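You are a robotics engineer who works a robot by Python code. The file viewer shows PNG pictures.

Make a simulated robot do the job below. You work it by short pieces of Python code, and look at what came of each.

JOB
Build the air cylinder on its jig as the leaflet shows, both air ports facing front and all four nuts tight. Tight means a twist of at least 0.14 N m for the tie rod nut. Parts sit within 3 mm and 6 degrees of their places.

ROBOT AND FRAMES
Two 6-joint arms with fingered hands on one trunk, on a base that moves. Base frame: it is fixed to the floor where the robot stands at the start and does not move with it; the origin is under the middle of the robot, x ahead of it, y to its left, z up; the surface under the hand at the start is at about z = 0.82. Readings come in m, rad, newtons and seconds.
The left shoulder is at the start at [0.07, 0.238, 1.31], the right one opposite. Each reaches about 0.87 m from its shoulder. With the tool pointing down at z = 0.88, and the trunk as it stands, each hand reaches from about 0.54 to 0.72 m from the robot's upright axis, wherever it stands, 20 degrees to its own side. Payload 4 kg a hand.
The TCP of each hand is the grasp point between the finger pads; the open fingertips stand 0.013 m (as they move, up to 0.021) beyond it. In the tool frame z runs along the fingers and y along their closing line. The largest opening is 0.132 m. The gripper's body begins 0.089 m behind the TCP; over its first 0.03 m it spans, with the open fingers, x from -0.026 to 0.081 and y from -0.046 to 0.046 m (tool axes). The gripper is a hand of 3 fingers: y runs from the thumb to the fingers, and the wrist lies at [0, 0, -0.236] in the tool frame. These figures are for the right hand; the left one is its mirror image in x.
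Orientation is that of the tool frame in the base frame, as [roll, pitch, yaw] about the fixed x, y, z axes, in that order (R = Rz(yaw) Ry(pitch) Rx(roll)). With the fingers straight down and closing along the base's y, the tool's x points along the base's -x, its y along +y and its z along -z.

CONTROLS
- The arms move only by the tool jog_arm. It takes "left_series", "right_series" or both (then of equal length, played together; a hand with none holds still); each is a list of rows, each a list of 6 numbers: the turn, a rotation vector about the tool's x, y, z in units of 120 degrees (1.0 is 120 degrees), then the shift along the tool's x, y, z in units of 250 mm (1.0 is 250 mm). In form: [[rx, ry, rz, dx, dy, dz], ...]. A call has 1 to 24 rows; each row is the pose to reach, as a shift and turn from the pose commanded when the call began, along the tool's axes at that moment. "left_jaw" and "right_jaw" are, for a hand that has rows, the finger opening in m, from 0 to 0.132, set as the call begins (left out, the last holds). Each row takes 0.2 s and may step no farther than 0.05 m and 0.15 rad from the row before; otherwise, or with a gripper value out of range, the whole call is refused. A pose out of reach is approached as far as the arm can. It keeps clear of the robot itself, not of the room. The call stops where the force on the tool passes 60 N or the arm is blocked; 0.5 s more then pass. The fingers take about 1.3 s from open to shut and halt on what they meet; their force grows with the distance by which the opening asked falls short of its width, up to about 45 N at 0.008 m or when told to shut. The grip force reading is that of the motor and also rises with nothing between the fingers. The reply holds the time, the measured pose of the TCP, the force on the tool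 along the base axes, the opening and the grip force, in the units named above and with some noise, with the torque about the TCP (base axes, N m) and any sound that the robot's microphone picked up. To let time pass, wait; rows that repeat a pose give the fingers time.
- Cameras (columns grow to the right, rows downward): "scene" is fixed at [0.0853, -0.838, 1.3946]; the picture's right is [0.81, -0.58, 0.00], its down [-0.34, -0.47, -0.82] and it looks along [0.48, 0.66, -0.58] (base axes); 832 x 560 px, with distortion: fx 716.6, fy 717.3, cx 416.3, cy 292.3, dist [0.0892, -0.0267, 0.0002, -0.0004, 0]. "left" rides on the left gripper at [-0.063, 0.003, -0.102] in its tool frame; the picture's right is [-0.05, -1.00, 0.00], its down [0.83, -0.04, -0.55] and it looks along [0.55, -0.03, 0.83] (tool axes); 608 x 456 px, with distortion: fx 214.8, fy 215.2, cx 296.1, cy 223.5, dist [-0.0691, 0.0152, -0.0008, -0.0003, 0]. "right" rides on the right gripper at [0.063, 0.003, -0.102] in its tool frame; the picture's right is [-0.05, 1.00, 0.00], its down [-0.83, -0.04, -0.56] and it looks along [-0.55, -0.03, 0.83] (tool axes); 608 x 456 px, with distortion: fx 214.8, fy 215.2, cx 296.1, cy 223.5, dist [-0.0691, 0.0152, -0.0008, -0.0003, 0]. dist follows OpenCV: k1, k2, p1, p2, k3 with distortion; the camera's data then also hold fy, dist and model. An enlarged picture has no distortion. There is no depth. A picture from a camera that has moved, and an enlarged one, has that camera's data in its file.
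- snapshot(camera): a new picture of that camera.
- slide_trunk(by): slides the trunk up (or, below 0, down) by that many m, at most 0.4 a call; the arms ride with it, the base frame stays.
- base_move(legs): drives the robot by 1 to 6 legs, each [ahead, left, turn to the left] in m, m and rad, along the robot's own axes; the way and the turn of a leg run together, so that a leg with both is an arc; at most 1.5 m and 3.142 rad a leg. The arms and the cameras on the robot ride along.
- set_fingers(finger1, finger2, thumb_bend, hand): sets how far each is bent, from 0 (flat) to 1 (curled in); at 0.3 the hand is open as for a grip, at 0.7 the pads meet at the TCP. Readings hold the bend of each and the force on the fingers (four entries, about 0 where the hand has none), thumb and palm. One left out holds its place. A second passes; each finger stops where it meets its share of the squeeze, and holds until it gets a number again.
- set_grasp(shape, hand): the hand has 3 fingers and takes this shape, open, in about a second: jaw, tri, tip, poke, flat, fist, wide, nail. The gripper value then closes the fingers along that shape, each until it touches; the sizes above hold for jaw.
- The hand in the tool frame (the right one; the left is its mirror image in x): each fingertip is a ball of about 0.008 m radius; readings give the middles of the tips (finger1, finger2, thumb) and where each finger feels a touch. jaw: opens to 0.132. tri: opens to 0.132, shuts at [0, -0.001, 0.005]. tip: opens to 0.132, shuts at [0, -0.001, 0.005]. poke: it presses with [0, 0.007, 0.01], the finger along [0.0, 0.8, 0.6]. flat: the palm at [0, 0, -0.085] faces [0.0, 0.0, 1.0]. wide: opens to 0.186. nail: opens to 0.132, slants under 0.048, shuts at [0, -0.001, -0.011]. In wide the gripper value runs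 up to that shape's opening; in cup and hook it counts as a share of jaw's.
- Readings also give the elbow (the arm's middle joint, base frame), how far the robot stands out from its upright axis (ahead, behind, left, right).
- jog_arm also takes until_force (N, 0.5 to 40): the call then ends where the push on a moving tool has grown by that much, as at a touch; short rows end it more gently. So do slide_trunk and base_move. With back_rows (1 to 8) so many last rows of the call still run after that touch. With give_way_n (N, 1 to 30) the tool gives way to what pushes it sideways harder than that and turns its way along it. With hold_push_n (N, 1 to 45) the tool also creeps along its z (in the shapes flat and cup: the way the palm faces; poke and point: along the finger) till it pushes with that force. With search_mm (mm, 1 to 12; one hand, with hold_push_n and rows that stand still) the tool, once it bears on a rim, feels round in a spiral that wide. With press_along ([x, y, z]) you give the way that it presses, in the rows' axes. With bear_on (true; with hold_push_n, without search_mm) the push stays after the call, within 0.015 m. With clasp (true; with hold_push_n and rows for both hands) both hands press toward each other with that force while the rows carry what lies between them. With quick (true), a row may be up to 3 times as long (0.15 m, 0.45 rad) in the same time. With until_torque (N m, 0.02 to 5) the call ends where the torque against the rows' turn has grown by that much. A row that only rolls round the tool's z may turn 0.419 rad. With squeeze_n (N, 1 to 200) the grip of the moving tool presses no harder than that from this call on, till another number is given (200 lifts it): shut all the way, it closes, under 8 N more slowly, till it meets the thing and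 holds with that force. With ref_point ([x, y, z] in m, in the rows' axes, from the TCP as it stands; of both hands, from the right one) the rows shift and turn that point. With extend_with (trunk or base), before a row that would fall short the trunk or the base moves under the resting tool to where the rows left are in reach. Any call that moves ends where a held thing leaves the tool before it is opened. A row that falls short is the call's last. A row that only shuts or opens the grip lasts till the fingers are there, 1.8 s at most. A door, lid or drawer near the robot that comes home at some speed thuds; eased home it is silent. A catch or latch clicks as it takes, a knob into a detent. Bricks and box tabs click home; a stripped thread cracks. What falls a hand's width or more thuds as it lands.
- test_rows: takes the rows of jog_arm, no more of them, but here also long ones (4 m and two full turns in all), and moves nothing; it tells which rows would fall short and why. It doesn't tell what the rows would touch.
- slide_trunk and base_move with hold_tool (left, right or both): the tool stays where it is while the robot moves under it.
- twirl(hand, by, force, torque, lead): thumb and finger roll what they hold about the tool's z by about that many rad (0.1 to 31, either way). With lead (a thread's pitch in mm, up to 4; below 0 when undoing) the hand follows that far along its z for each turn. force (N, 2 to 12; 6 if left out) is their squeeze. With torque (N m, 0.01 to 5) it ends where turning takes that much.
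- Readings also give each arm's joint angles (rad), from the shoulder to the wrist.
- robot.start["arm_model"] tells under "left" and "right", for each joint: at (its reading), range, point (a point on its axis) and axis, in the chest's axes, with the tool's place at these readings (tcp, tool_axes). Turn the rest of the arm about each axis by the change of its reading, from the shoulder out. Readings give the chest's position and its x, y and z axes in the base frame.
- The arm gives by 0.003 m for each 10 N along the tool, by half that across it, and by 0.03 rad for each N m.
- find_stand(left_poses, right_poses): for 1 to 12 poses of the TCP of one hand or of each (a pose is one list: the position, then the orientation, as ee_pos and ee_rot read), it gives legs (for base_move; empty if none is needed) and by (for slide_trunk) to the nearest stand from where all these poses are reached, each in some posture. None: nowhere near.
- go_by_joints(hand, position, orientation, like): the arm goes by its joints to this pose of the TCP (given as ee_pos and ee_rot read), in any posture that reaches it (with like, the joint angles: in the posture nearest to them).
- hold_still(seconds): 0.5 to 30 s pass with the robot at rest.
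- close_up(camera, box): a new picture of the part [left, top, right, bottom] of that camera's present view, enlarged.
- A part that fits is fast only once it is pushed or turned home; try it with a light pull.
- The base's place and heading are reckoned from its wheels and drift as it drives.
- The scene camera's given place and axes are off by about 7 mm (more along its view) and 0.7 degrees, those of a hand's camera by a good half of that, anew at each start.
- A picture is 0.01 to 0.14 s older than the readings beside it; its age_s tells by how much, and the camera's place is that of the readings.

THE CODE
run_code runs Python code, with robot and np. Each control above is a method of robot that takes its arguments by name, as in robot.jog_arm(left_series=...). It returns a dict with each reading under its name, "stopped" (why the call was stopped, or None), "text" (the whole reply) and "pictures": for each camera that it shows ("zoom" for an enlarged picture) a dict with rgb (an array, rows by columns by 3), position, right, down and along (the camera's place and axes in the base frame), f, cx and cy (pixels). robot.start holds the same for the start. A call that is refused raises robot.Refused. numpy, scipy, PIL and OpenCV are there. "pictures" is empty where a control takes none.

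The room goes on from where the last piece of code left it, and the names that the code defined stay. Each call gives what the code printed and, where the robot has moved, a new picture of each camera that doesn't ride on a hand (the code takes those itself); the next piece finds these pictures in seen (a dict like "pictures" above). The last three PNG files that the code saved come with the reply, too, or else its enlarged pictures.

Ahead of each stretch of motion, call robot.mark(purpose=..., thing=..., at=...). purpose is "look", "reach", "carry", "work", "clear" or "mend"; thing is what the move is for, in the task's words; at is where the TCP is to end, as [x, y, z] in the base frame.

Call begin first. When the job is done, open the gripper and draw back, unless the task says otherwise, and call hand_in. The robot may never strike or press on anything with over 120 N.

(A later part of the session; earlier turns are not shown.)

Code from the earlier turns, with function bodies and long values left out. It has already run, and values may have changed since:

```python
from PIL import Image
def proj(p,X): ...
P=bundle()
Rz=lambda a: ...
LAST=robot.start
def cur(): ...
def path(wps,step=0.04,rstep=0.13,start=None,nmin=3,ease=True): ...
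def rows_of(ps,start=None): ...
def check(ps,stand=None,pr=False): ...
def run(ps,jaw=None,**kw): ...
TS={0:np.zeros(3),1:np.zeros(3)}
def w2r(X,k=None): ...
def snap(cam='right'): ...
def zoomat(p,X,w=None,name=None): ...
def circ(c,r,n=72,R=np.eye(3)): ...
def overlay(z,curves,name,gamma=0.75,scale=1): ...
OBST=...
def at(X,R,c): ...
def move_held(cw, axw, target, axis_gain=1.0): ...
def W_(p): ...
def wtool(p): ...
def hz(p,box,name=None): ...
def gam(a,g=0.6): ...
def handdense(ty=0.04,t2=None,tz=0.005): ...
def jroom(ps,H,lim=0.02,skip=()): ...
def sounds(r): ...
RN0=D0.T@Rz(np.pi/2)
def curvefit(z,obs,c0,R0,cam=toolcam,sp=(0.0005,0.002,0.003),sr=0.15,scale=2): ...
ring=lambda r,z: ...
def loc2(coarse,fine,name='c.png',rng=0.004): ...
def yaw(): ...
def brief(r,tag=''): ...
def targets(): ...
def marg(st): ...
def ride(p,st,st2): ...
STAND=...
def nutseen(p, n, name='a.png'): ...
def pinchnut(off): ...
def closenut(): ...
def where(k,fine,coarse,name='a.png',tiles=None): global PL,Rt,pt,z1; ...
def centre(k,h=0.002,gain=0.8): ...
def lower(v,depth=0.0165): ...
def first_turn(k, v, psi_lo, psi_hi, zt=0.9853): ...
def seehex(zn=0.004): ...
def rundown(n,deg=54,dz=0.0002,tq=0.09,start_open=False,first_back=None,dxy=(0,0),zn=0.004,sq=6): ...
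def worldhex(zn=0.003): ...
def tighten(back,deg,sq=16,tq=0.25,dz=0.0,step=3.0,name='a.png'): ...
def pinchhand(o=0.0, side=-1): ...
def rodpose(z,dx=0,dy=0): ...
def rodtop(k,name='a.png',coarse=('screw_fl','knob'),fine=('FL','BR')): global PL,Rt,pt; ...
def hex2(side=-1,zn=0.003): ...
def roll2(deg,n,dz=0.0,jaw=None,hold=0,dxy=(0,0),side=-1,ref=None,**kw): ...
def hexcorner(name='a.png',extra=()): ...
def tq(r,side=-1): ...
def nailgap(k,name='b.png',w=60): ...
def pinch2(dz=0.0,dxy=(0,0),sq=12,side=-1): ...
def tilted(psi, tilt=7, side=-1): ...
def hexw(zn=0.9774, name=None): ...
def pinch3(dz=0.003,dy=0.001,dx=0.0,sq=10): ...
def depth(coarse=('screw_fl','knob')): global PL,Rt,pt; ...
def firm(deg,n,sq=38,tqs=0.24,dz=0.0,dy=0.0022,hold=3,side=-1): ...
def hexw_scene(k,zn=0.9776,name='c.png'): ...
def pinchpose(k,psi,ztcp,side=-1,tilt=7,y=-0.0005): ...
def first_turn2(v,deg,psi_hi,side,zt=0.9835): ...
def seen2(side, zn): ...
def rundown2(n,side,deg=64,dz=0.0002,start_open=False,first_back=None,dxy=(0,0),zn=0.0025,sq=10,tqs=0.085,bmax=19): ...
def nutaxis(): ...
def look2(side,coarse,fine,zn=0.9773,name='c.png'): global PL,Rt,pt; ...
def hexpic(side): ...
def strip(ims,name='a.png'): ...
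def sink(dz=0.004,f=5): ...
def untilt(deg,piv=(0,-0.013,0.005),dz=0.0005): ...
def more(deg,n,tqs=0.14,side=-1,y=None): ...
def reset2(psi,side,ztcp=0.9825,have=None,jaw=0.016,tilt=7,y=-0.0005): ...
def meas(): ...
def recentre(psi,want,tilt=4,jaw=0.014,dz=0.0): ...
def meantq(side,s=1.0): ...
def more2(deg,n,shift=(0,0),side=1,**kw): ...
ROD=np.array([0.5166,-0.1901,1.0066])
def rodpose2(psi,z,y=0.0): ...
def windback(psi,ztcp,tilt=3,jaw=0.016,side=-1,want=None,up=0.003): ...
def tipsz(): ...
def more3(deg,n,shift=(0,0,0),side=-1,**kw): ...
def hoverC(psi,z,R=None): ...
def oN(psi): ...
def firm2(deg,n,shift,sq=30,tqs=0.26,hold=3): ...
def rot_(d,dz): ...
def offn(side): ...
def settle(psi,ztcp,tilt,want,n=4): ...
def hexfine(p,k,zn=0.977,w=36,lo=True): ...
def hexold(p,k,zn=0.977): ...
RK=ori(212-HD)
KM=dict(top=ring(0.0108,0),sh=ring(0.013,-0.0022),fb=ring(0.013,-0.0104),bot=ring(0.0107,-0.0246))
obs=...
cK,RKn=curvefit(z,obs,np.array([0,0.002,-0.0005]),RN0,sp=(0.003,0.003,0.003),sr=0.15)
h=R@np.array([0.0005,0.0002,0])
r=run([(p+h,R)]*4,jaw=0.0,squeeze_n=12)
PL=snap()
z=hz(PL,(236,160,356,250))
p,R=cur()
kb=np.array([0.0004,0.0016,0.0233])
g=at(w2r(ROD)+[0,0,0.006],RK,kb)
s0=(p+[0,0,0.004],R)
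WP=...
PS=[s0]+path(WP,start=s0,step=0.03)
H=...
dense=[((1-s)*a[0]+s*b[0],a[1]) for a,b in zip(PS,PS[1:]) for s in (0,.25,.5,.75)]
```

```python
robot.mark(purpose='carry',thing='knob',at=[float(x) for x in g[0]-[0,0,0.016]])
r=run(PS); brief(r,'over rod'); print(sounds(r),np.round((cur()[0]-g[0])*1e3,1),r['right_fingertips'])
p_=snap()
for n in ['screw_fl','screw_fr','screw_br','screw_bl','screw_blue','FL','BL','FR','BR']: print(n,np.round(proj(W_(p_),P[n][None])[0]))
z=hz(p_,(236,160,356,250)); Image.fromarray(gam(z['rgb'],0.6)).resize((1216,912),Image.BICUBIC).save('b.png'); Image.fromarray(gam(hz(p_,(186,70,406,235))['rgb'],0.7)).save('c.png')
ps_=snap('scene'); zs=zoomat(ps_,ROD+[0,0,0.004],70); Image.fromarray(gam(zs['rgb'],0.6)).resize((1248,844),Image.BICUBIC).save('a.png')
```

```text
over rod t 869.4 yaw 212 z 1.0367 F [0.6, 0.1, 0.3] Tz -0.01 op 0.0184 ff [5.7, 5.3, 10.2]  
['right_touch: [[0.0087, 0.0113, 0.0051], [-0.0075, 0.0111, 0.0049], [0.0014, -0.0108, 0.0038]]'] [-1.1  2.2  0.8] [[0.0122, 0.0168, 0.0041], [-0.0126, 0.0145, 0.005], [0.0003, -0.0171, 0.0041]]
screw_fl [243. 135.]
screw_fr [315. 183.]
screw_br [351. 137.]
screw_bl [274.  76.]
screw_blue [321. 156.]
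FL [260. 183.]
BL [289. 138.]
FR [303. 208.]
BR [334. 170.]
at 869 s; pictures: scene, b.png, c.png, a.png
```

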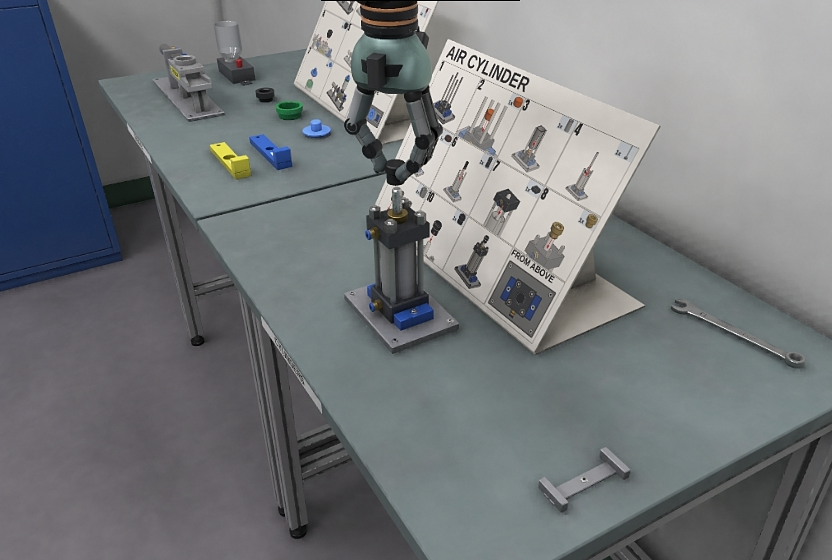

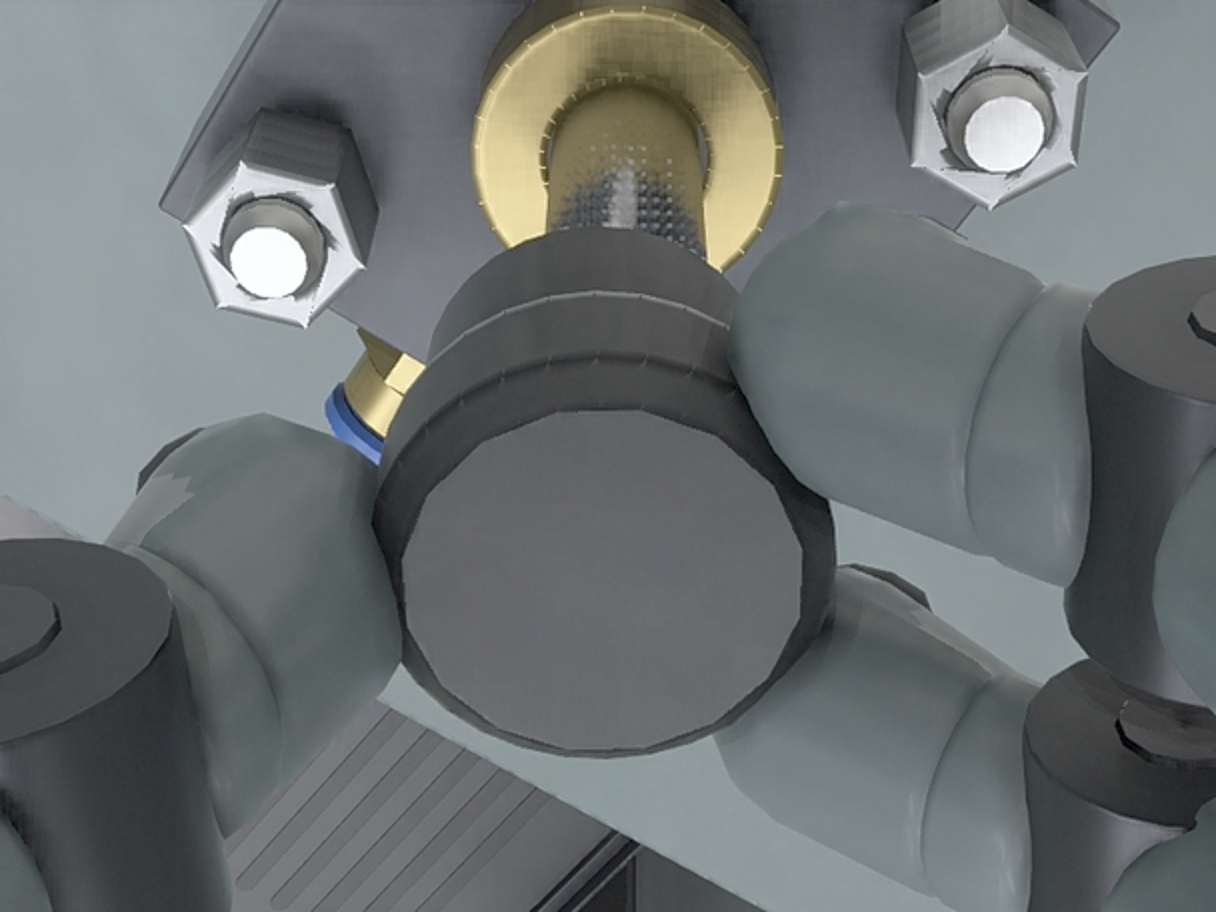

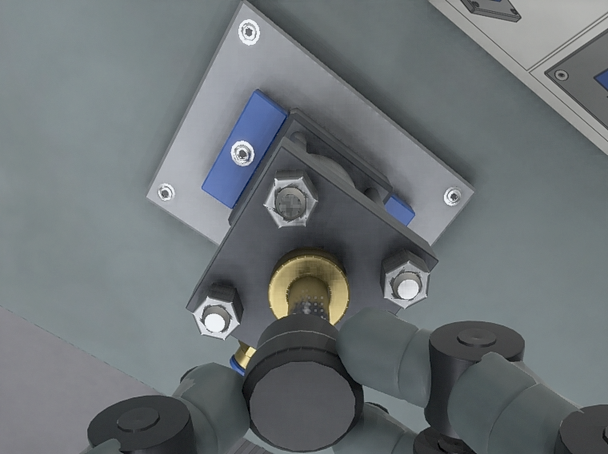

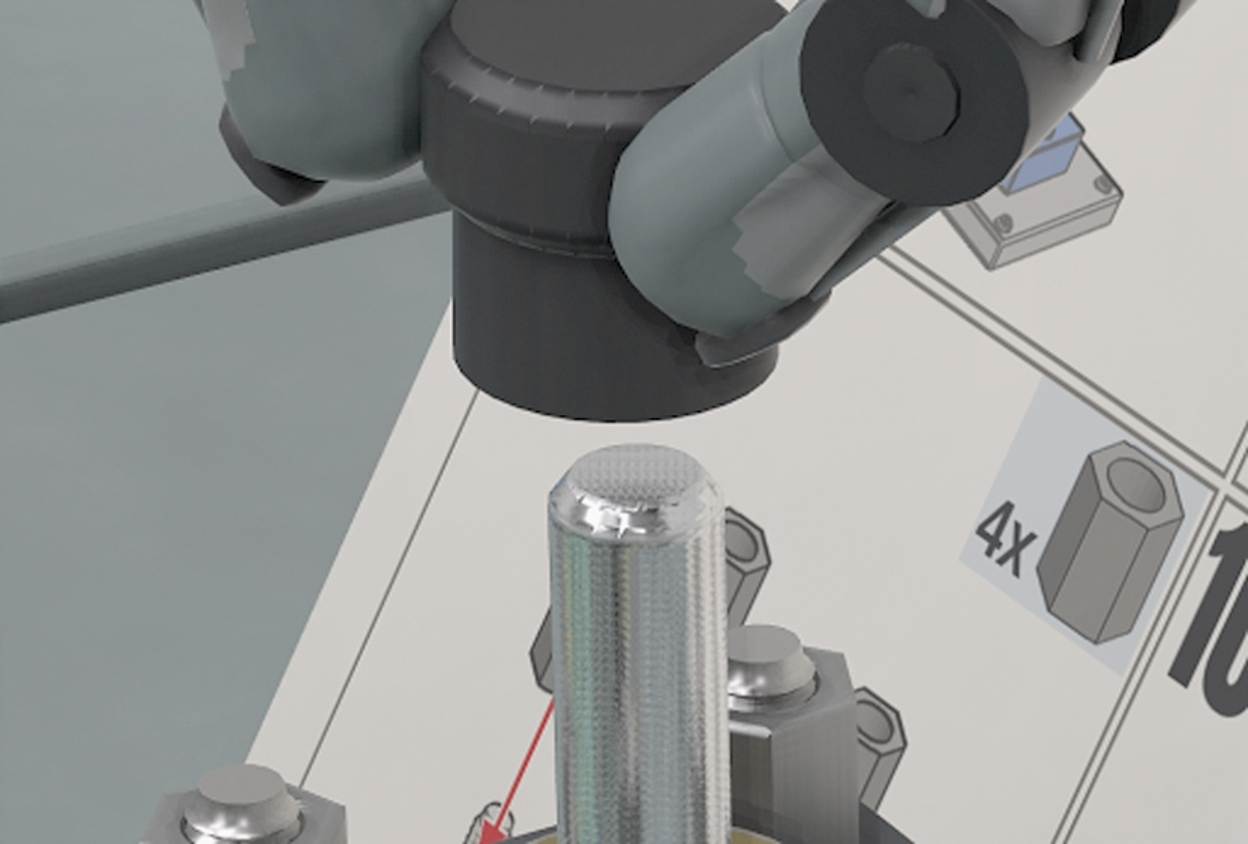

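```python
obs=[(KM['top'],[(404,570),(802,570),(615,409),(607,749),(480,443),(730,445)]),(KM['sh'],[(373,520),(835,560),(607,757),(602,352)]),(KM['fb'],[(602,291),(490,319),(710,317)]),(KM['bot'],[(598,228),(480,272),(715,268)])]
cK,RKn=curvefit(z,obs,np.array([0,0.002,-0.001]),RN0,sp=(0.003,0.003,0.003),sr=0.15); kax=RKn[:,2]; kb=cK-0.0246*kax; print('top',np.round(cK*1e3,2),'bottom',np.round(kb*1e3,2),np.round(kax,3))
PL=loc2(['screw_fl','screw_bl','screw_br'],['FL','BL','BR'],name='c.png'); pt,Rt=wtool(PL); kw=pt+Rt@kb; print('knob bottom world',kw,'axis',np.round(Rt@kax,3))
z=hz(PL,(236,160,356,250))
obs=[(ring(0.0125,-0.0005),[(472,150),(783,160),(625,8),(520,45),(735,50),(735,262),(505,242)])]
cF,_=curvefit(z,obs,np.r_[ROD[:2],0.974],np.eye(3),cam=W_,sp=(0.003,0.003,0.0003),sr=0.001); print('flange',cF)
pw=W_(zs); f=lambda X:(proj(pw,np.array(X)[None])[0]+.5)*1.5-.5
print('scene: rod top',f(ROD),'seen 636,474; knob bottom',f(kw),'seen ~616,352; BL top',f(P['BL']),'seen 758,646; FL',f(P['FL']),'seen 242,786')
```

```text
res [ 0.5  0.6  0.4  0.6  1.5  1.3 -0.9 -1.1  0.4  0.3 -1.2 -1.8 -1.7  0.6  1.   1.1]
top [ 0.99  1.65 -1.49] bottom [ 0.54  1.2  23.1 ] [ 0.018  0.018 -1.   ]
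view [ 1.8 -0.6 -0.5 -1.2 -1.8 -0.9] {'screw_fl': 0.3, 'screw_bl': 0.5, 'screw_br': 0.3, 'FL': 0.5, 'BL': 0.2, 'BR': 0.0}
knob bottom world [ 0.5168 -0.188   1.0141] axis [ 0.024 -0.01   1.   ]
res [-0.4 -0.3 -1.   0.8 -1.1 -0.5 -2. ]
flange [ 0.5169 -0.1899  0.9739]
scene: rod top [631.6342 476.7671] seen 636,474; knob bottom [613.1011 363.1088] seen ~616,352; BL top [756.4367 642.0054] seen 758,646; FL [239.3599 783.8711] seen 242,786
at 869 s; pictures: c.png
```

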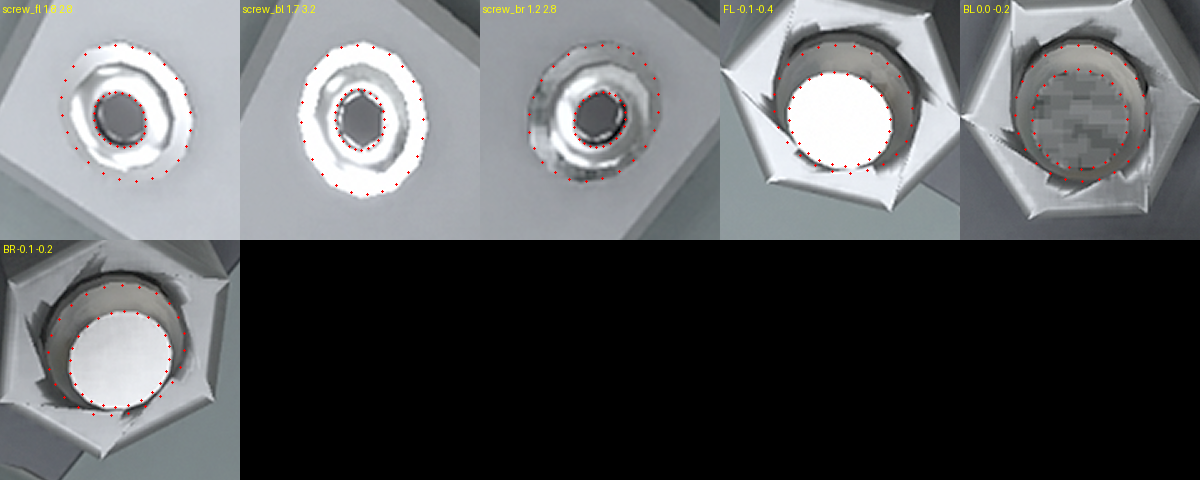

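```python
RODT=np.array([0.5170,-0.1898,1.0066])
g=move_held(kw,Rt@kax,RODT+[0,0,0.0028],0.8)
r=run(path([g],step=0.003,rstep=0.02)); brief(r,'centre')
PL=loc2(['screw_fl','screw_bl','screw_br'],['FL','BL','BR'],name=None); pt,Rt=wtool(PL); kw=pt+Rt@kb; print('knob bottom - rod',np.round((kw-RODT)*1e3,2),'axis',np.round(Rt@kax,3))
ps_=snap('scene'); zs=zoomat(ps_,ROD+[0,0,0.004],70); overlay(zs,[circ(kw,0.0107),circ(RODT-[0,0,0.002],0.006)],'a.png',gamma=0.6,scale=1.5)
```

```text
centre t 870.7 yaw 212 z 1.0334 F [-0.1, -1.5, -0.4] Tz -0.03 op 0.0184 ff [5.7, 5.2, 10.3]  
view [ 1.8  0.1 -0.3  0.8 -0.7 -0.6] {'screw_fl': 0.1, 'screw_bl': 0.7, 'screw_br': 0.3, 'FL': 0.6, 'BL': 0.1, 'BR': 0.2}
knob bottom - rod [0.13 0.97 2.89] axis [0.007 0.001 1.   ]
at 871 s; pictures: scene, a.png
```

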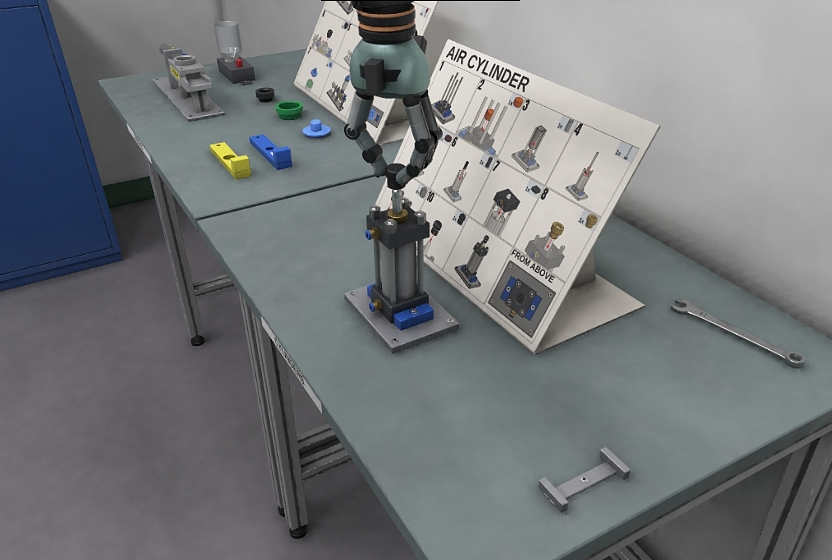

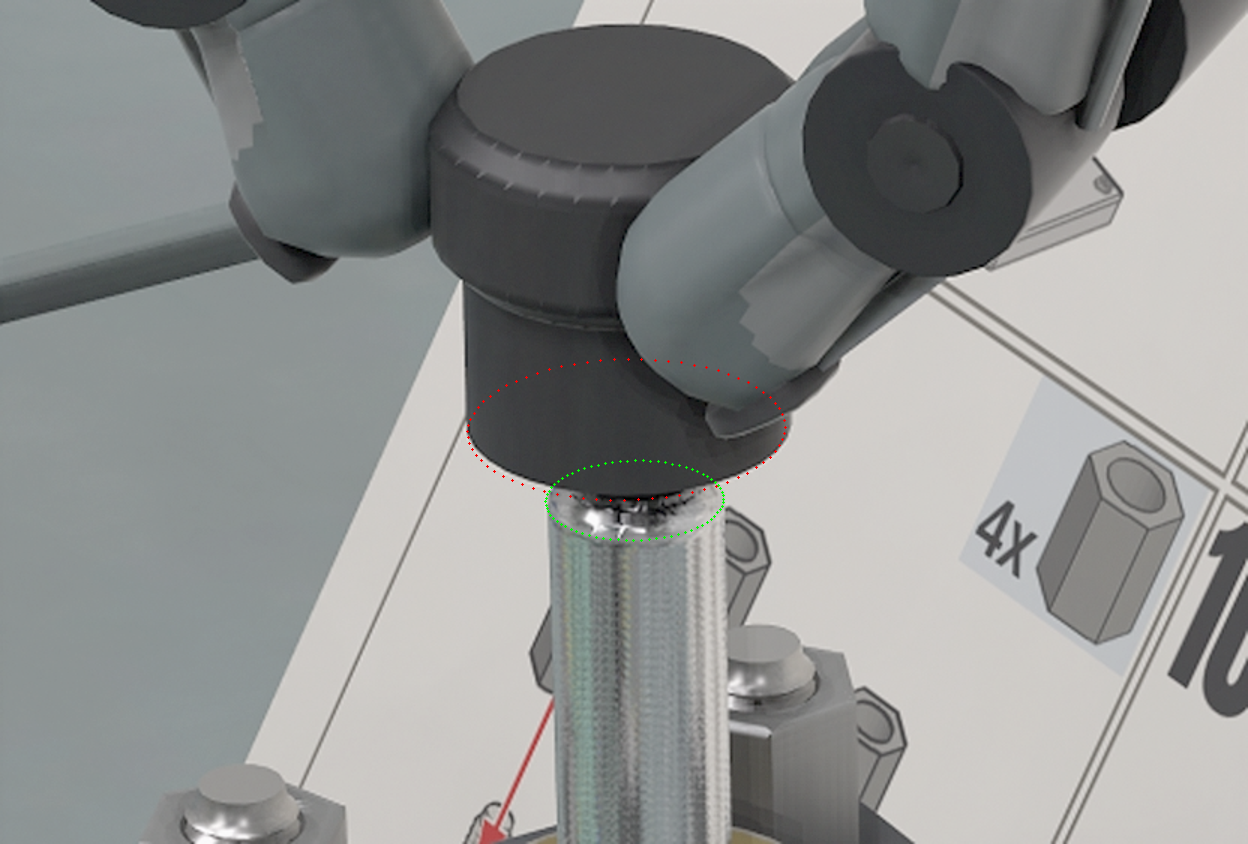

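```python
p,R=cur(); d=Rz(-TS[STAND][2])@(RODT-kw)*[0.9,0.9,0]
robot.mark(purpose='carry',thing='knob',at=[float(x) for x in p+d+[0,0,-0.015]])
r=run([(p+d+[0,0,-z_],R) for z_ in np.r_[0.001,np.arange(0.003,0.0235,0.002)]],until_force=4); brief(r,'on'); print(sounds(r))
PL=loc2(['screw_fl','screw_bl','screw_br'],['FL','BL','BR'],name=None); pt,Rt=wtool(PL); kw=pt+Rt@kb; print('knob bottom - rod',np.round((kw-RODT)*1e3,2),'axis',np.round(Rt@kax,3))
ps_=snap('scene'); zs=zoomat(ps_,ROD+[0,0,-0.004],70); overlay(zs,[circ(kw,0.0107)],'a.png',gamma=0.6,scale=1.5)
```

```text
on t 872.7 yaw 212 z 1.0227 F [-0.3, -0.1, -1.0] Tz 0.0 op 0.0182 ff [6.1, 5.2, 10.9]  stopped in row 8 (right hand): the force on the tool changed by as much as was asked; the 
['right_touch: [[0.0091, 0.012, 0.0054], [-0.0075, 0.0099, 0.0051], [0.001, -0.0103, 0.0037]]']
view [ 4.2  0.2  0.   0.6 -1.6 -0.5] {'screw_fl': 0.2, 'screw_bl': 0.5, 'screw_br': 0.1, 'FL': 0.4, 'BL': 0.0, 'BR': 0.0}
knob bottom - rod [ 0.85 -0.57 -6.12] axis [0.009 0.    1.   ]
at 873 s; pictures: scene, a.png
```

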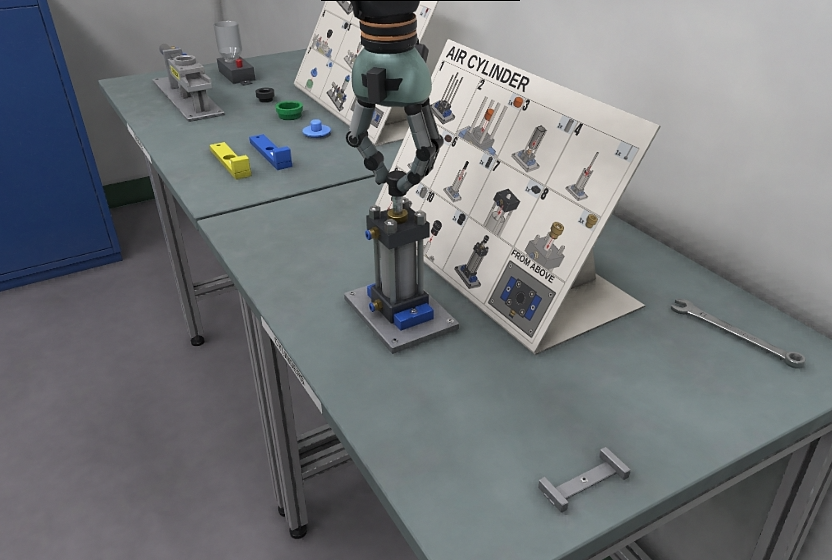

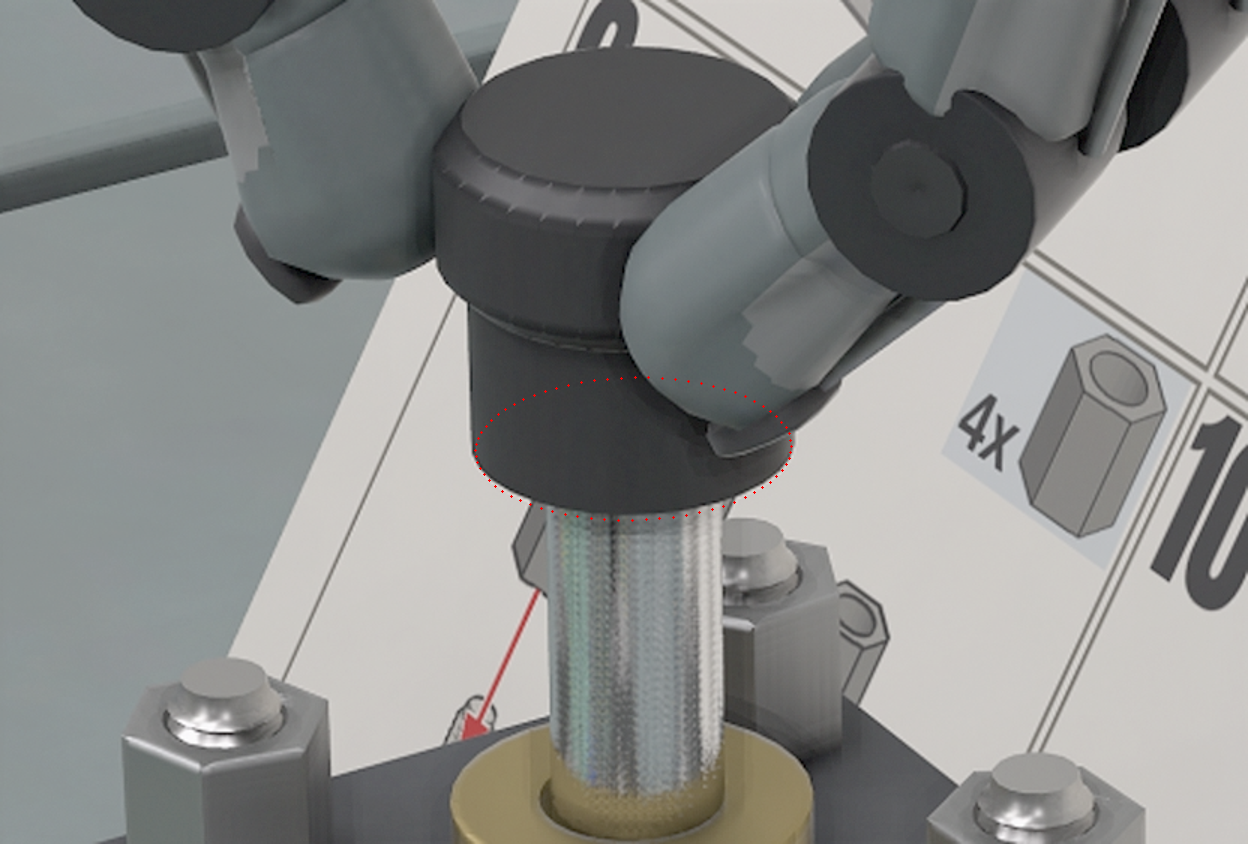

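```python
p,R=cur(); d=np.array([-0.0004,0.0002,0])
robot.mark(purpose='work',thing='knob',at=[float(x) for x in p+[0,0,-0.008]])
r=run([(p,R)]+[(p+d+[0,0,-z_],R) for z_ in np.arange(0.002,0.0205,0.002)],until_force=24,squeeze_n=28); brief(r,'press'); print(sounds(r),r['right_fingertips'])
PL=loc2(['screw_fl','screw_bl','screw_br'],['FL','BL','BR'],name=None); pt,Rt=wtool(PL); kw=pt+Rt@kb; print('knob bottom - rod',np.round((kw-RODT)*1e3,2),'axis',np.round(Rt@kax,3))
ps_=snap('scene'); zs=zoomat(ps_,ROD+[0,0,-0.004],70); overlay(zs,[circ(kw,0.0107)],'a.png',gamma=0.6,scale=1.5)
```

```text
press t 875.8 yaw 212 z 1.0171 F [-1.0, -0.6, 7.2] Tz 0.01 op 0.0205 ff [15.9, 16.6, 28.7] snap, pop stopped in row 11 (right hand): the force on the tool changed by as much as was asked; the
['right_touch: [[0.0095, 0.0131, 0.0037], [-0.0074, 0.011, 0.0037], [0.0016, -0.01, 0.0026]]', 'heard: snap, pop'] [[0.0112, 0.0174, 0.0033], [-0.0124, 0.0141, 0.0037], [0.0003, -0.0158, 0.0025]]
view [ 2.  -0.1 -0.3  1.4 -1.4 -0.4] {'screw_fl': 0.3, 'screw_bl': 0.6, 'screw_br': 0.4, 'FL': 0.7, 'BL': 0.2, 'BR': 0.3}
knob bottom - rod [  1.14   1.06 -13.82] axis [-0.002  0.002  1.   ]
at 876 s; pictures: scene, a.png
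```

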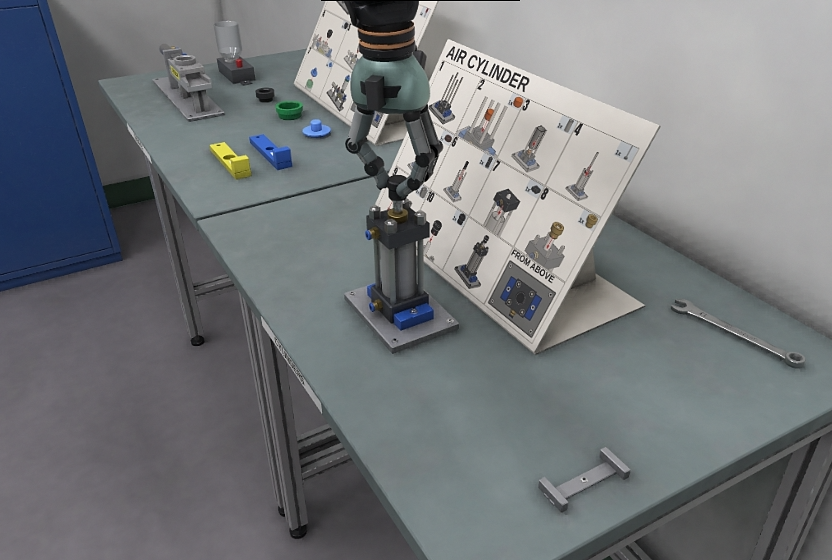

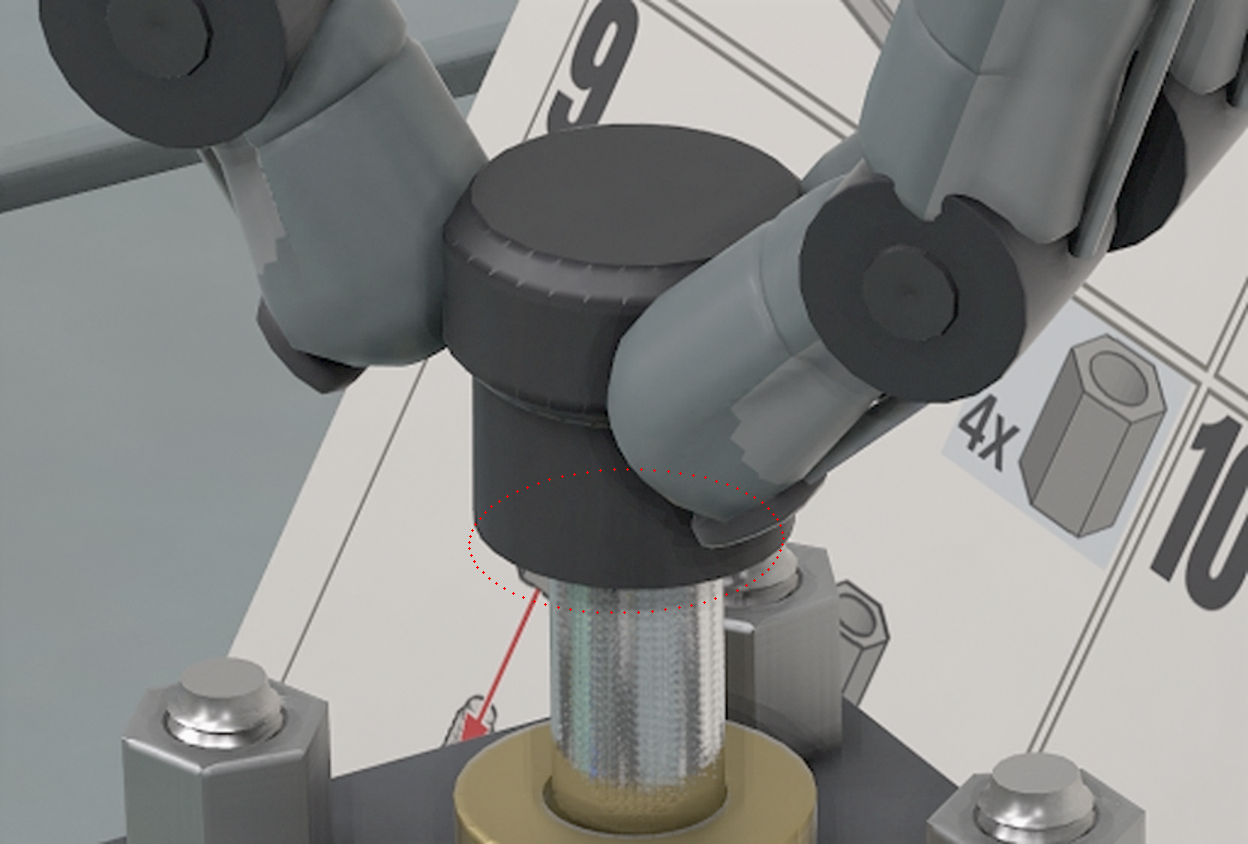

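```python
z=zoomat(ps_,np.r_[ROD[:2],0.968],30); Image.fromarray(gam(z['rgb'],0.55)).save('a.png')
zh_=hz(PL,(256,140,346,208)); Image.fromarray(gam(zh_['rgb'],0.6)).resize((1216,912),Image.BICUBIC).save('b.png')
z=hz(PL,(236,160,356,250)); Image.fromarray(gam(z['rgb'],0.6)).resize((1216,912),Image.BICUBIC).save('c.png'); print(LAST['text'][:900])
```

```text
clock: 875.8
left_ee_pos: [-0.2219, 0.2363, 1.1128]
left_ee_rot: [3.141, -0.003, -1.745]
left_force: [0.6, 0.0, -0.2]
left_ft_torque: [-0.01, -0.04, -0.04]
left_opening: 0.1319
left_grasp_force: 0.0
left_shape: jaw
left_bend: [0.3, 0.3, 0.3]
left_finger forces: [0.0, 0.2, 0.0, 0.0, 0.0, 0.0]
left_fingertips: [[-0.0124, 0.0735, 0.0052], [0.0119, 0.0737, 0.0053], [0.0, -0.0748, 0.0039]]
left_joint angles: [0.899, 0.002, 0.0, 0.892, 0.0, -1.791, 1.571]
left_elbow: [-0.2751, -0.0775, 1.3133]
right_ee_pos: [0.5139, -0.1994, 1.0171]
right_ee_rot: [3.121, -0.018, 0.559]
right_force: [-1.0, -0.6, 7.2]
right_ft_torque: [-0.1, 0.03, 0.01]
right_opening: 0.0205
right_grasp_force: 28.1
right_shape: tip
right_bend: [0.65, 0.66, 0.64]
right_finger forces: [15.9, 16.6, 0.0, 0.0, 28.7, 0.0]
right_fingertips: [[0.0112, 0.0174, 0.0033], [-0.0124, 0.0141, 0.0037], [0.0003, -0.0158, 0.0025]]
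right_touch: [[
at 876 s; pictures: a.png, b.png, c.png
```

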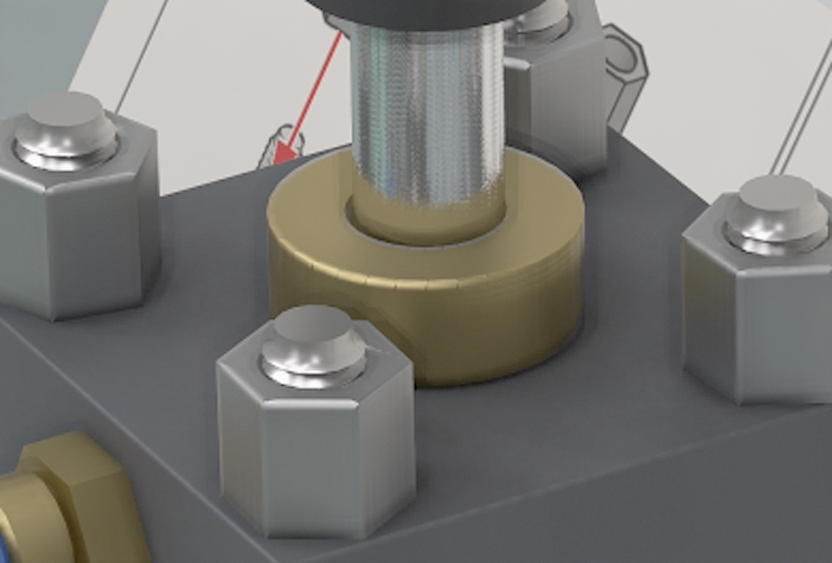

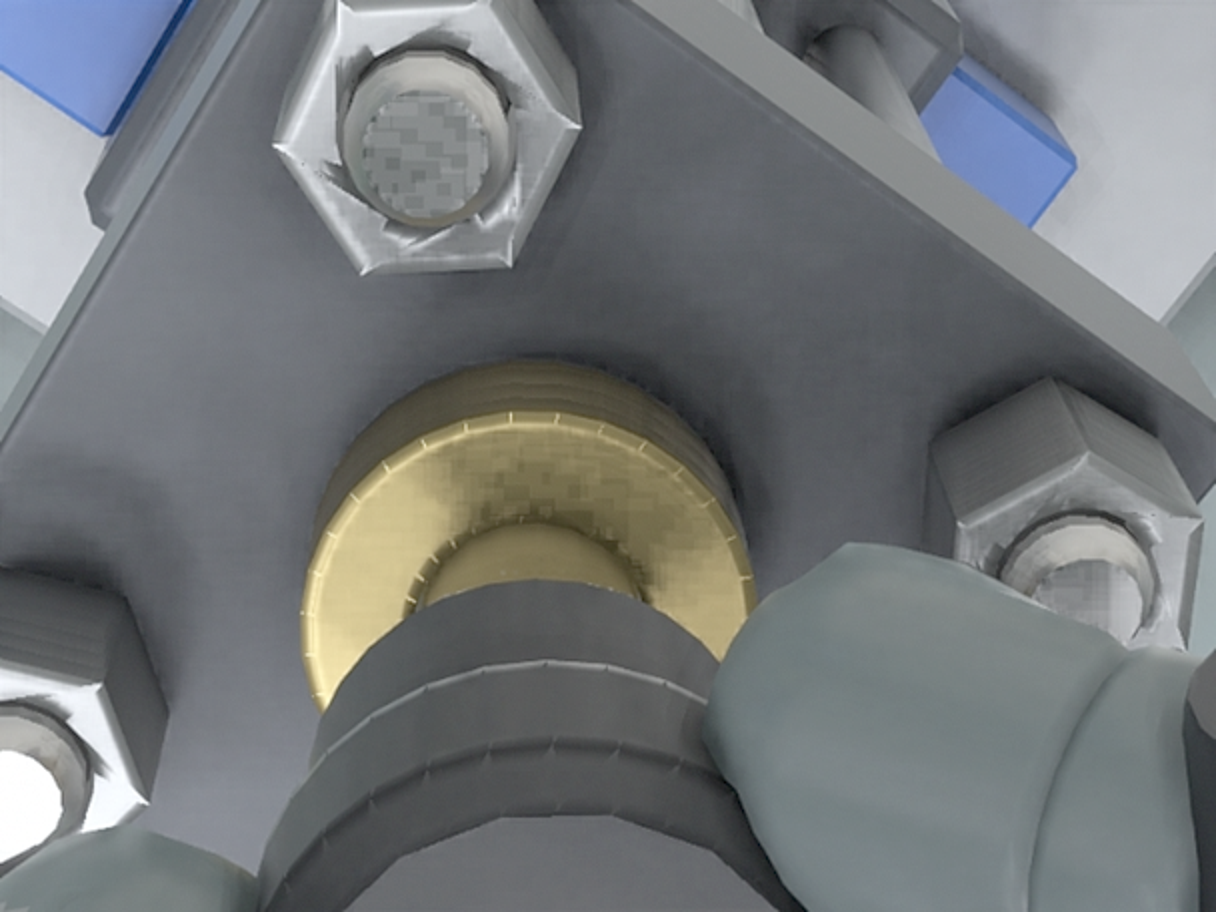

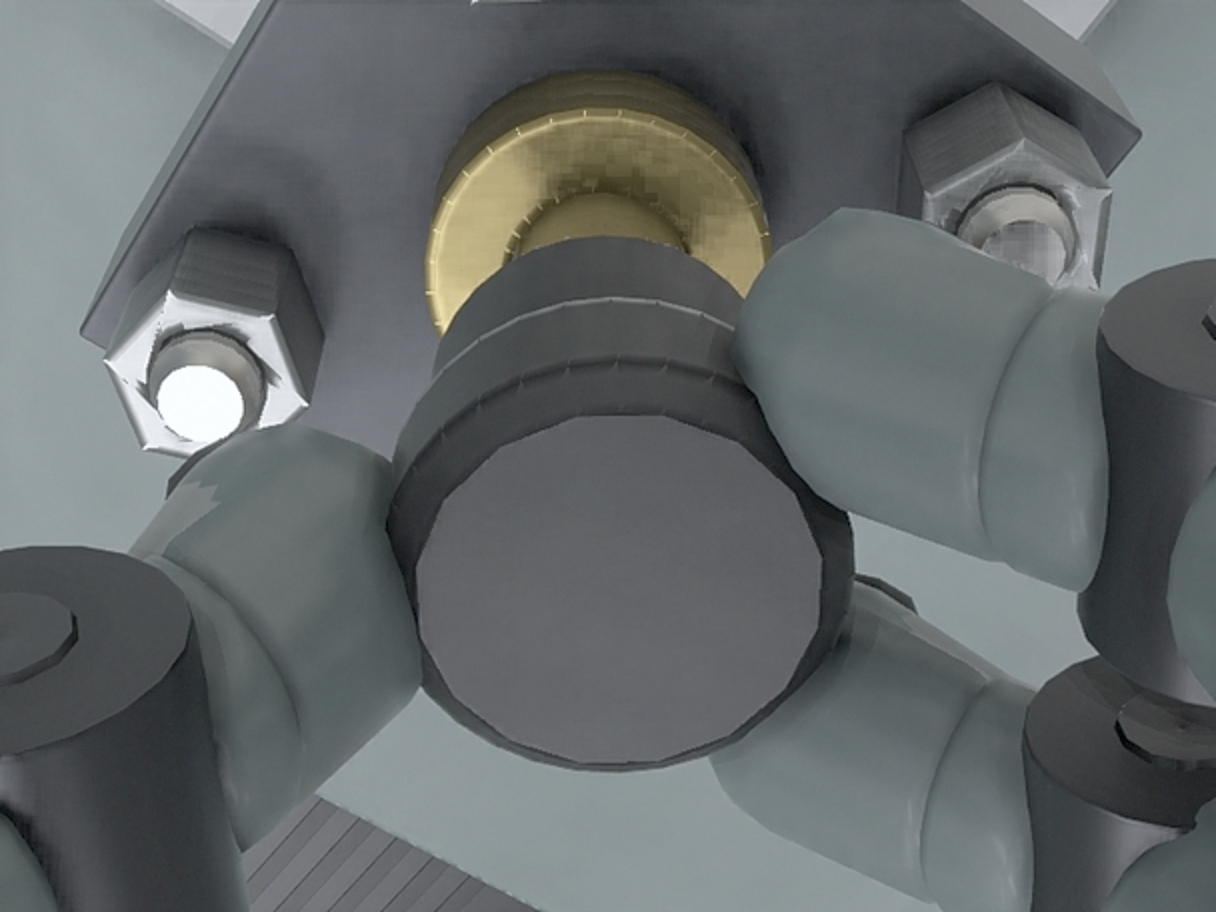

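```python
print(cur())
```

```text
(array([ 0.5139, -0.1994,  1.0171]), array([[ 0.8476,  0.5299,  0.0262],
       [ 0.5303, -0.8478, -0.0079],
       [ 0.018 ,  0.0206, -0.9996]]))
at 876 s; pictures: none, as the robot has not moved
```

```python
ps_=snap('scene')
z1=zoomat(ps_,np.array([ROD[0],ROD[1],0.985]),w=70,name='k1.png')
z2=zoomat(ps_,np.array([ROD[0],ROD[1],0.92]),w=230,name='k2.png')
ph=snap('right')
from PIL import Image
Image.fromarray(ph['rgb']).resize((1216,912),Image.LANCZOS).save('k3.png')
print(LAST['text'][:2500])
```

```text
clock: 875.8
left_ee_pos: [-0.2219, 0.2363, 1.1128]
left_ee_rot: [3.141, -0.003, -1.745]
left_force: [0.6, 0.0, -0.2]
left_ft_torque: [-0.01, -0.04, -0.04]
left_opening: 0.1319
left_grasp_force: 0.0
left_shape: jaw
left_bend: [0.3, 0.3, 0.3]
left_finger forces: [0.0, 0.2, 0.0, 0.0, 0.0, 0.0]
left_fingertips: [[-0.0124, 0.0735, 0.0052], [0.0119, 0.0737, 0.0053], [0.0, -0.0748, 0.0039]]
left_joint angles: [0.899, 0.002, 0.0, 0.892, 0.0, -1.791, 1.571]
left_elbow: [-0.2751, -0.0775, 1.3133]
right_ee_pos: [0.5139, -0.1994, 1.0171]
right_ee_rot: [3.121, -0.018, 0.559]
right_force: [-1.0, -0.6, 7.2]
right_ft_torque: [-0.1, 0.03, 0.01]
right_opening: 0.0205
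right_grasp_force: 28.1
right_shape: tip
right_bend: [0.65, 0.66, 0.64]
right_finger forces: [15.9, 16.6, 0.0, 0.0, 28.7, 0.0]
right_fingertips: [[0.0112, 0.0174, 0.0033], [-0.0124, 0.0141, 0.0037], [0.0003, -0.0158, 0.0025]]
right_touch: [[0.0095, 0.0131, 0.0037], [-0.0074, 0.011, 0.0037], [0.0016, -0.01, 0.0026]]
right_joint angles: [-0.354, 1.204, 0.0, 1.6, -1.976, 1.23, -0.693]
right_elbow: [0.4358, -0.4848, 1.369]
right joints allow a turn about the tool's z of: [3.665, -2.269]
trunk travel left (down, up): [-0.934, 0.006]
robot x, y, heading: [-0.1026, -0.4484, 1.394]
stands out: [0.743, 0.271, 0.322, 0.634]
chest position: [-0.1019, -0.447, 1.4874]
chest axes: [[0.1735, 0.9848, -0.0015], [-0.9848, 0.1735, -0.0002], [0.0001, 0.0016, 1.0]]
heard: snap, pop
stopped in row 11 (right hand): the force on the tool changed by as much as was asked; the commanded pose now lies on the row's line, as far along as the tool got
at 876 s; pictures: k1.png, k2.png, k3.png
```

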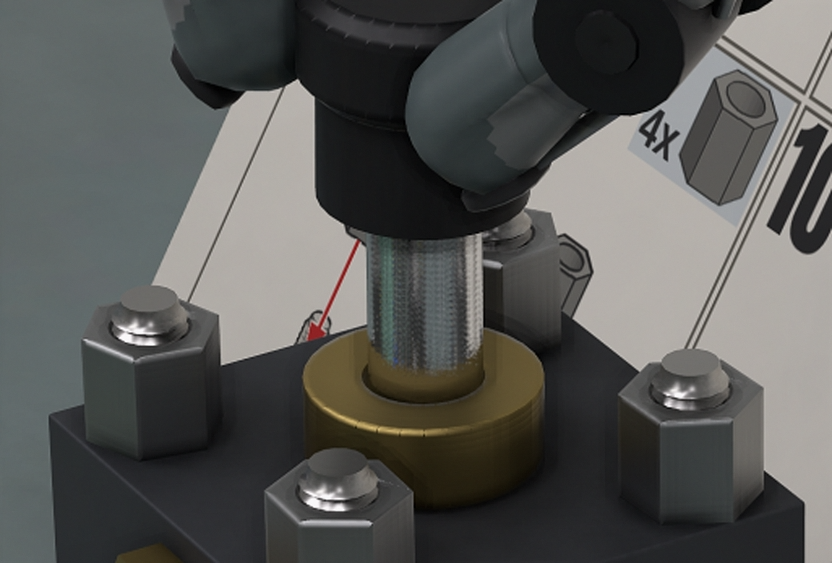

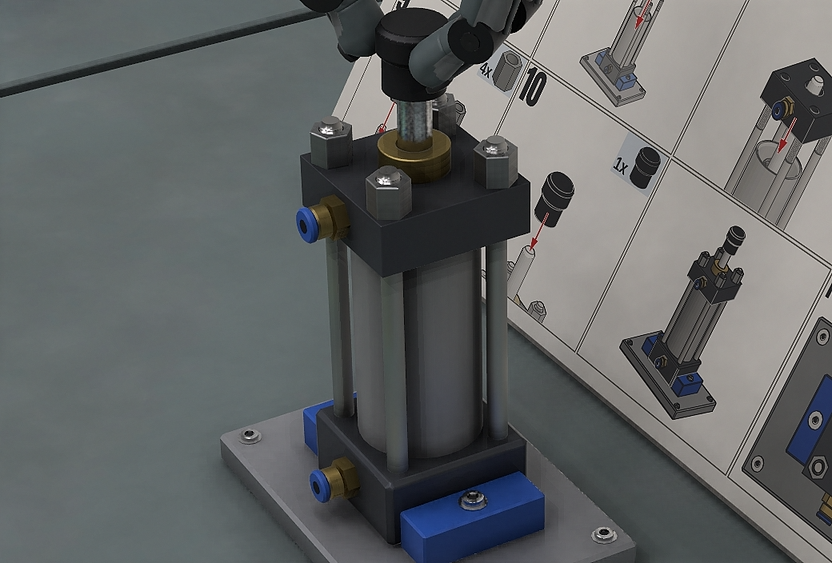

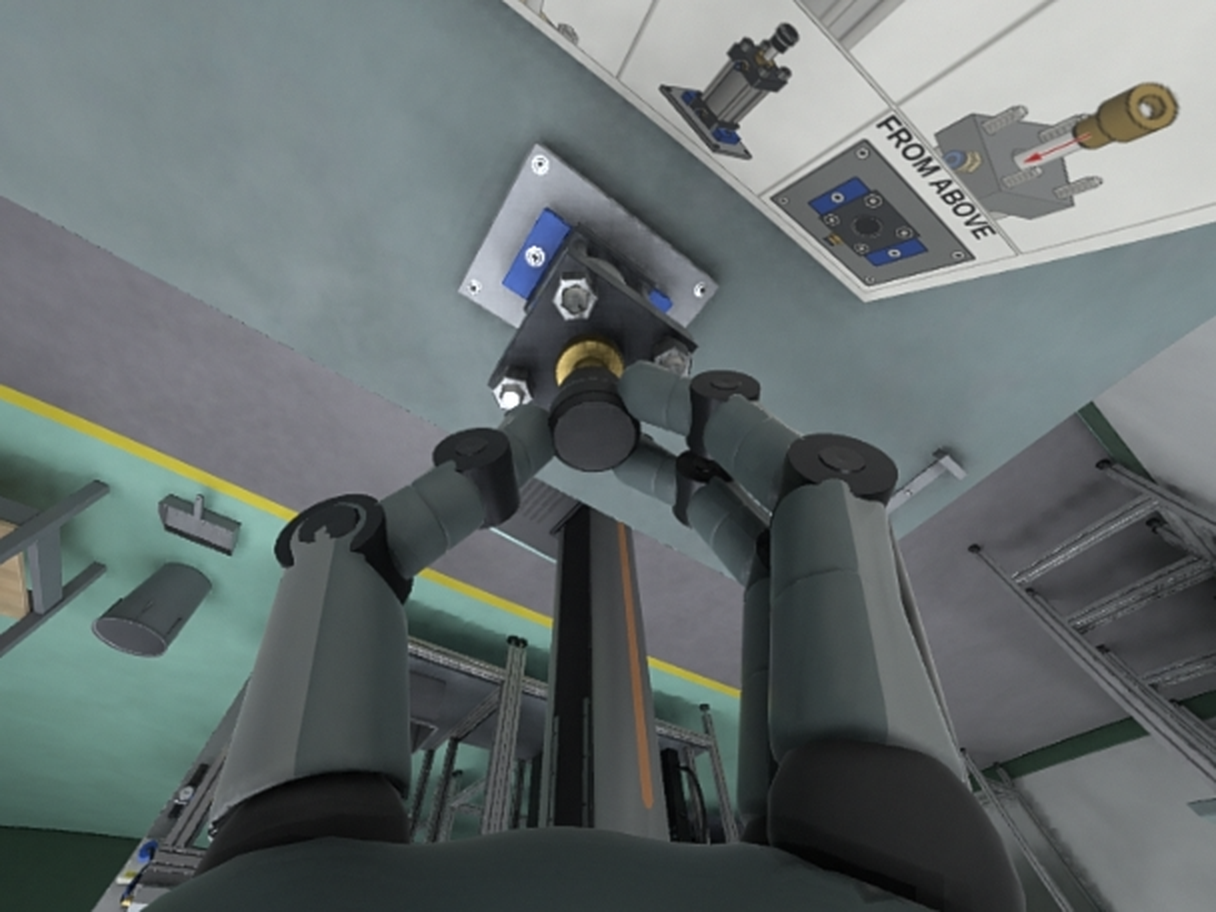

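```python
G=dict(globals())
L=[]
for k,v in G.items():
    if isinstance(v,dict) and 'right_ft_torque' in v:
        L.append((v['clock'],k,v['right_ee_pos'],v['right_ee_rot'],v['right_force'],v['right_ft_torque'],v.get('heard')))
for l in sorted(L)[-12:]: print(l)
P=[(k,v.get('cam'),v['rgb'].shape,round(float(v['f']),1)) for k,v in G.items() if isinstance(v,dict) and 'rgb' in v]
print(P)
print([k for k,v in G.items() if isinstance(v,(list,dict)) and len(v)>5 and not k.startswith('_')][:200])
```

```text
(875.8, 'LAST', [0.5139, -0.1994, 1.0171], [3.121, -0.018, 0.559], [-1.0, -0.6, 7.2], [-0.1, 0.03, 0.01], 'snap, pop')
(875.8, 'r', [0.5139, -0.1994, 1.0171], [3.121, -0.018, 0.559], [-1.0, -0.6, 7.2], [-0.1, 0.03, 0.01], 'snap, pop')
[('z', 'right', (454, 608, 3), 1075.9), ('L0', None, (456, 608, 3), 214.8), ('sa', 'scene', (563, 832, 3), 3676.6), ('sb', None, (563, 832, 3), 2480.0), ('sc', None, (563, 832, 3), 3382.0), ('sd', 'scene', (563, 832, 3), 3519.4), ('ra', None, (454, 608, 3), 906.2), ('rc', None, (454, 608, 3), 864.1), ('la', None, (454, 608, 3), 751.6), ('se', None, (563, 832, 3), 2397.0), ('sf', None, (563, 832, 3), 3546.1), ('lb', None, (454, 608, 3), 882.1), ('lc', None, (454, 608, 3), 660.3), ('rd', None, (454, 608, 3), 901.8), ('sg', None, (563, 832, 3), 4047.3), ('sh', 'scene', (563, 832, 3), 3113.3), ('z1', 'scene', (563, 832, 3), 8531.4), ('z2', 'scene', (563, 832, 3), 2599.5), ('z3', None, (454, 608, 3), 345.1), ('pw', 'scene', (563, 832, 3), 8531.4), ('zf', 'right', (454, 608, 3), 593.8), ('zg', 'right', (454, 608, 3), 634.2), ('R4', 'right', (456, 608, 3), 214.8), ('z0', 'right', (454, 608, 3), 384.0), ('pA', 'right', (456, 608, 3), 214.8), ('pB', 'right', (456, 608, 3), 214.8), ('zp', 'right', (454, 608, 3), 1132.8), ('zs', 'scene', (563, 832, 3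), 8531.4), ('S0_', 'scene', (560, 832, 3), 716.6), ('zh', 'right', (454, 608, 3), 1071.7), ('WH', 'right', (454, 608, 3), 1270.6), ('zq', 'right', (454, 608, 3), 1882.9), ('zs2', 'scene', (563, 832, 3), 5964.3), ('ps_', 'scene', (560, 832, 3), 716.6), ('pr_', 'right', (456, 608, 3), 214.8), ('w_', 'scene', (563, 832, 3), 11222.1), ('zH', 'scene', (563, 832, 3), 4658.2), ('p1', 'right', (456, 608, 3), 214.8), ('p3', 'right', (456, 608, 3), 214.8), ('zS', 'scene', (563, 832, 3), 10870.9), ('PL', 'right', (456, 608, 3), 214.8), ('zb', 'right', (454, 608, 3), 1741.7), ('zk', 'scene', (563, 832, 3), 9955.0), ('p_', 'right', (456, 608, 3), 214.8), ('za', 'right', (454, 608, 3), 1622.6), ('pl', 'left', (456, 608, 3), 214.8), ('zc', 'scene', (563, 832, 3), 7963.3), ('show_', 'right', (456, 608, 3), 214.8), ('zh_', 'right', (454, 608, 3), 1414.6), ('ph', 'right', (456, 608, 3), 214.8)]
['r', 'z', 'L0', 'sa', 'sb', 'sc', 'sd', 'ra', 'rc', 'pts', 'o', 'la', 'se', 'sf', 'OBS', 'lb', 'lc', 'rd', 'sg', 'P', 'sh', 'z1', 'z2', 'z3', 'JI', 'qn', 'poses', 'res', 'pw', 'rs', 'W', 'LAST', 'LM', 'PS', 'good', 'zf', 'zg', 'VIEW', 'caps', 'out', 'R4', 'keep', 'z0', 'GG', 'pA', 'pB', 'zp', 'zs', 'S0_', 'zh', 'WH', 'zq', 'zs2', 'ps_', 'pr_', 'w_', 'zH', 'p1', 'p3', 'zS', 'sp_', 'PL', 'zb', 'zk', 'R_', 'NUTP', 'p_', 'za', 'TG', 'pl', 'zc', 'ff', 'D', 'ps2', 'show_', 'WP', 'AP', 'dense', 'zh_', 'ph']
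at 876 s; pictures: none, as the robot has not moved
```

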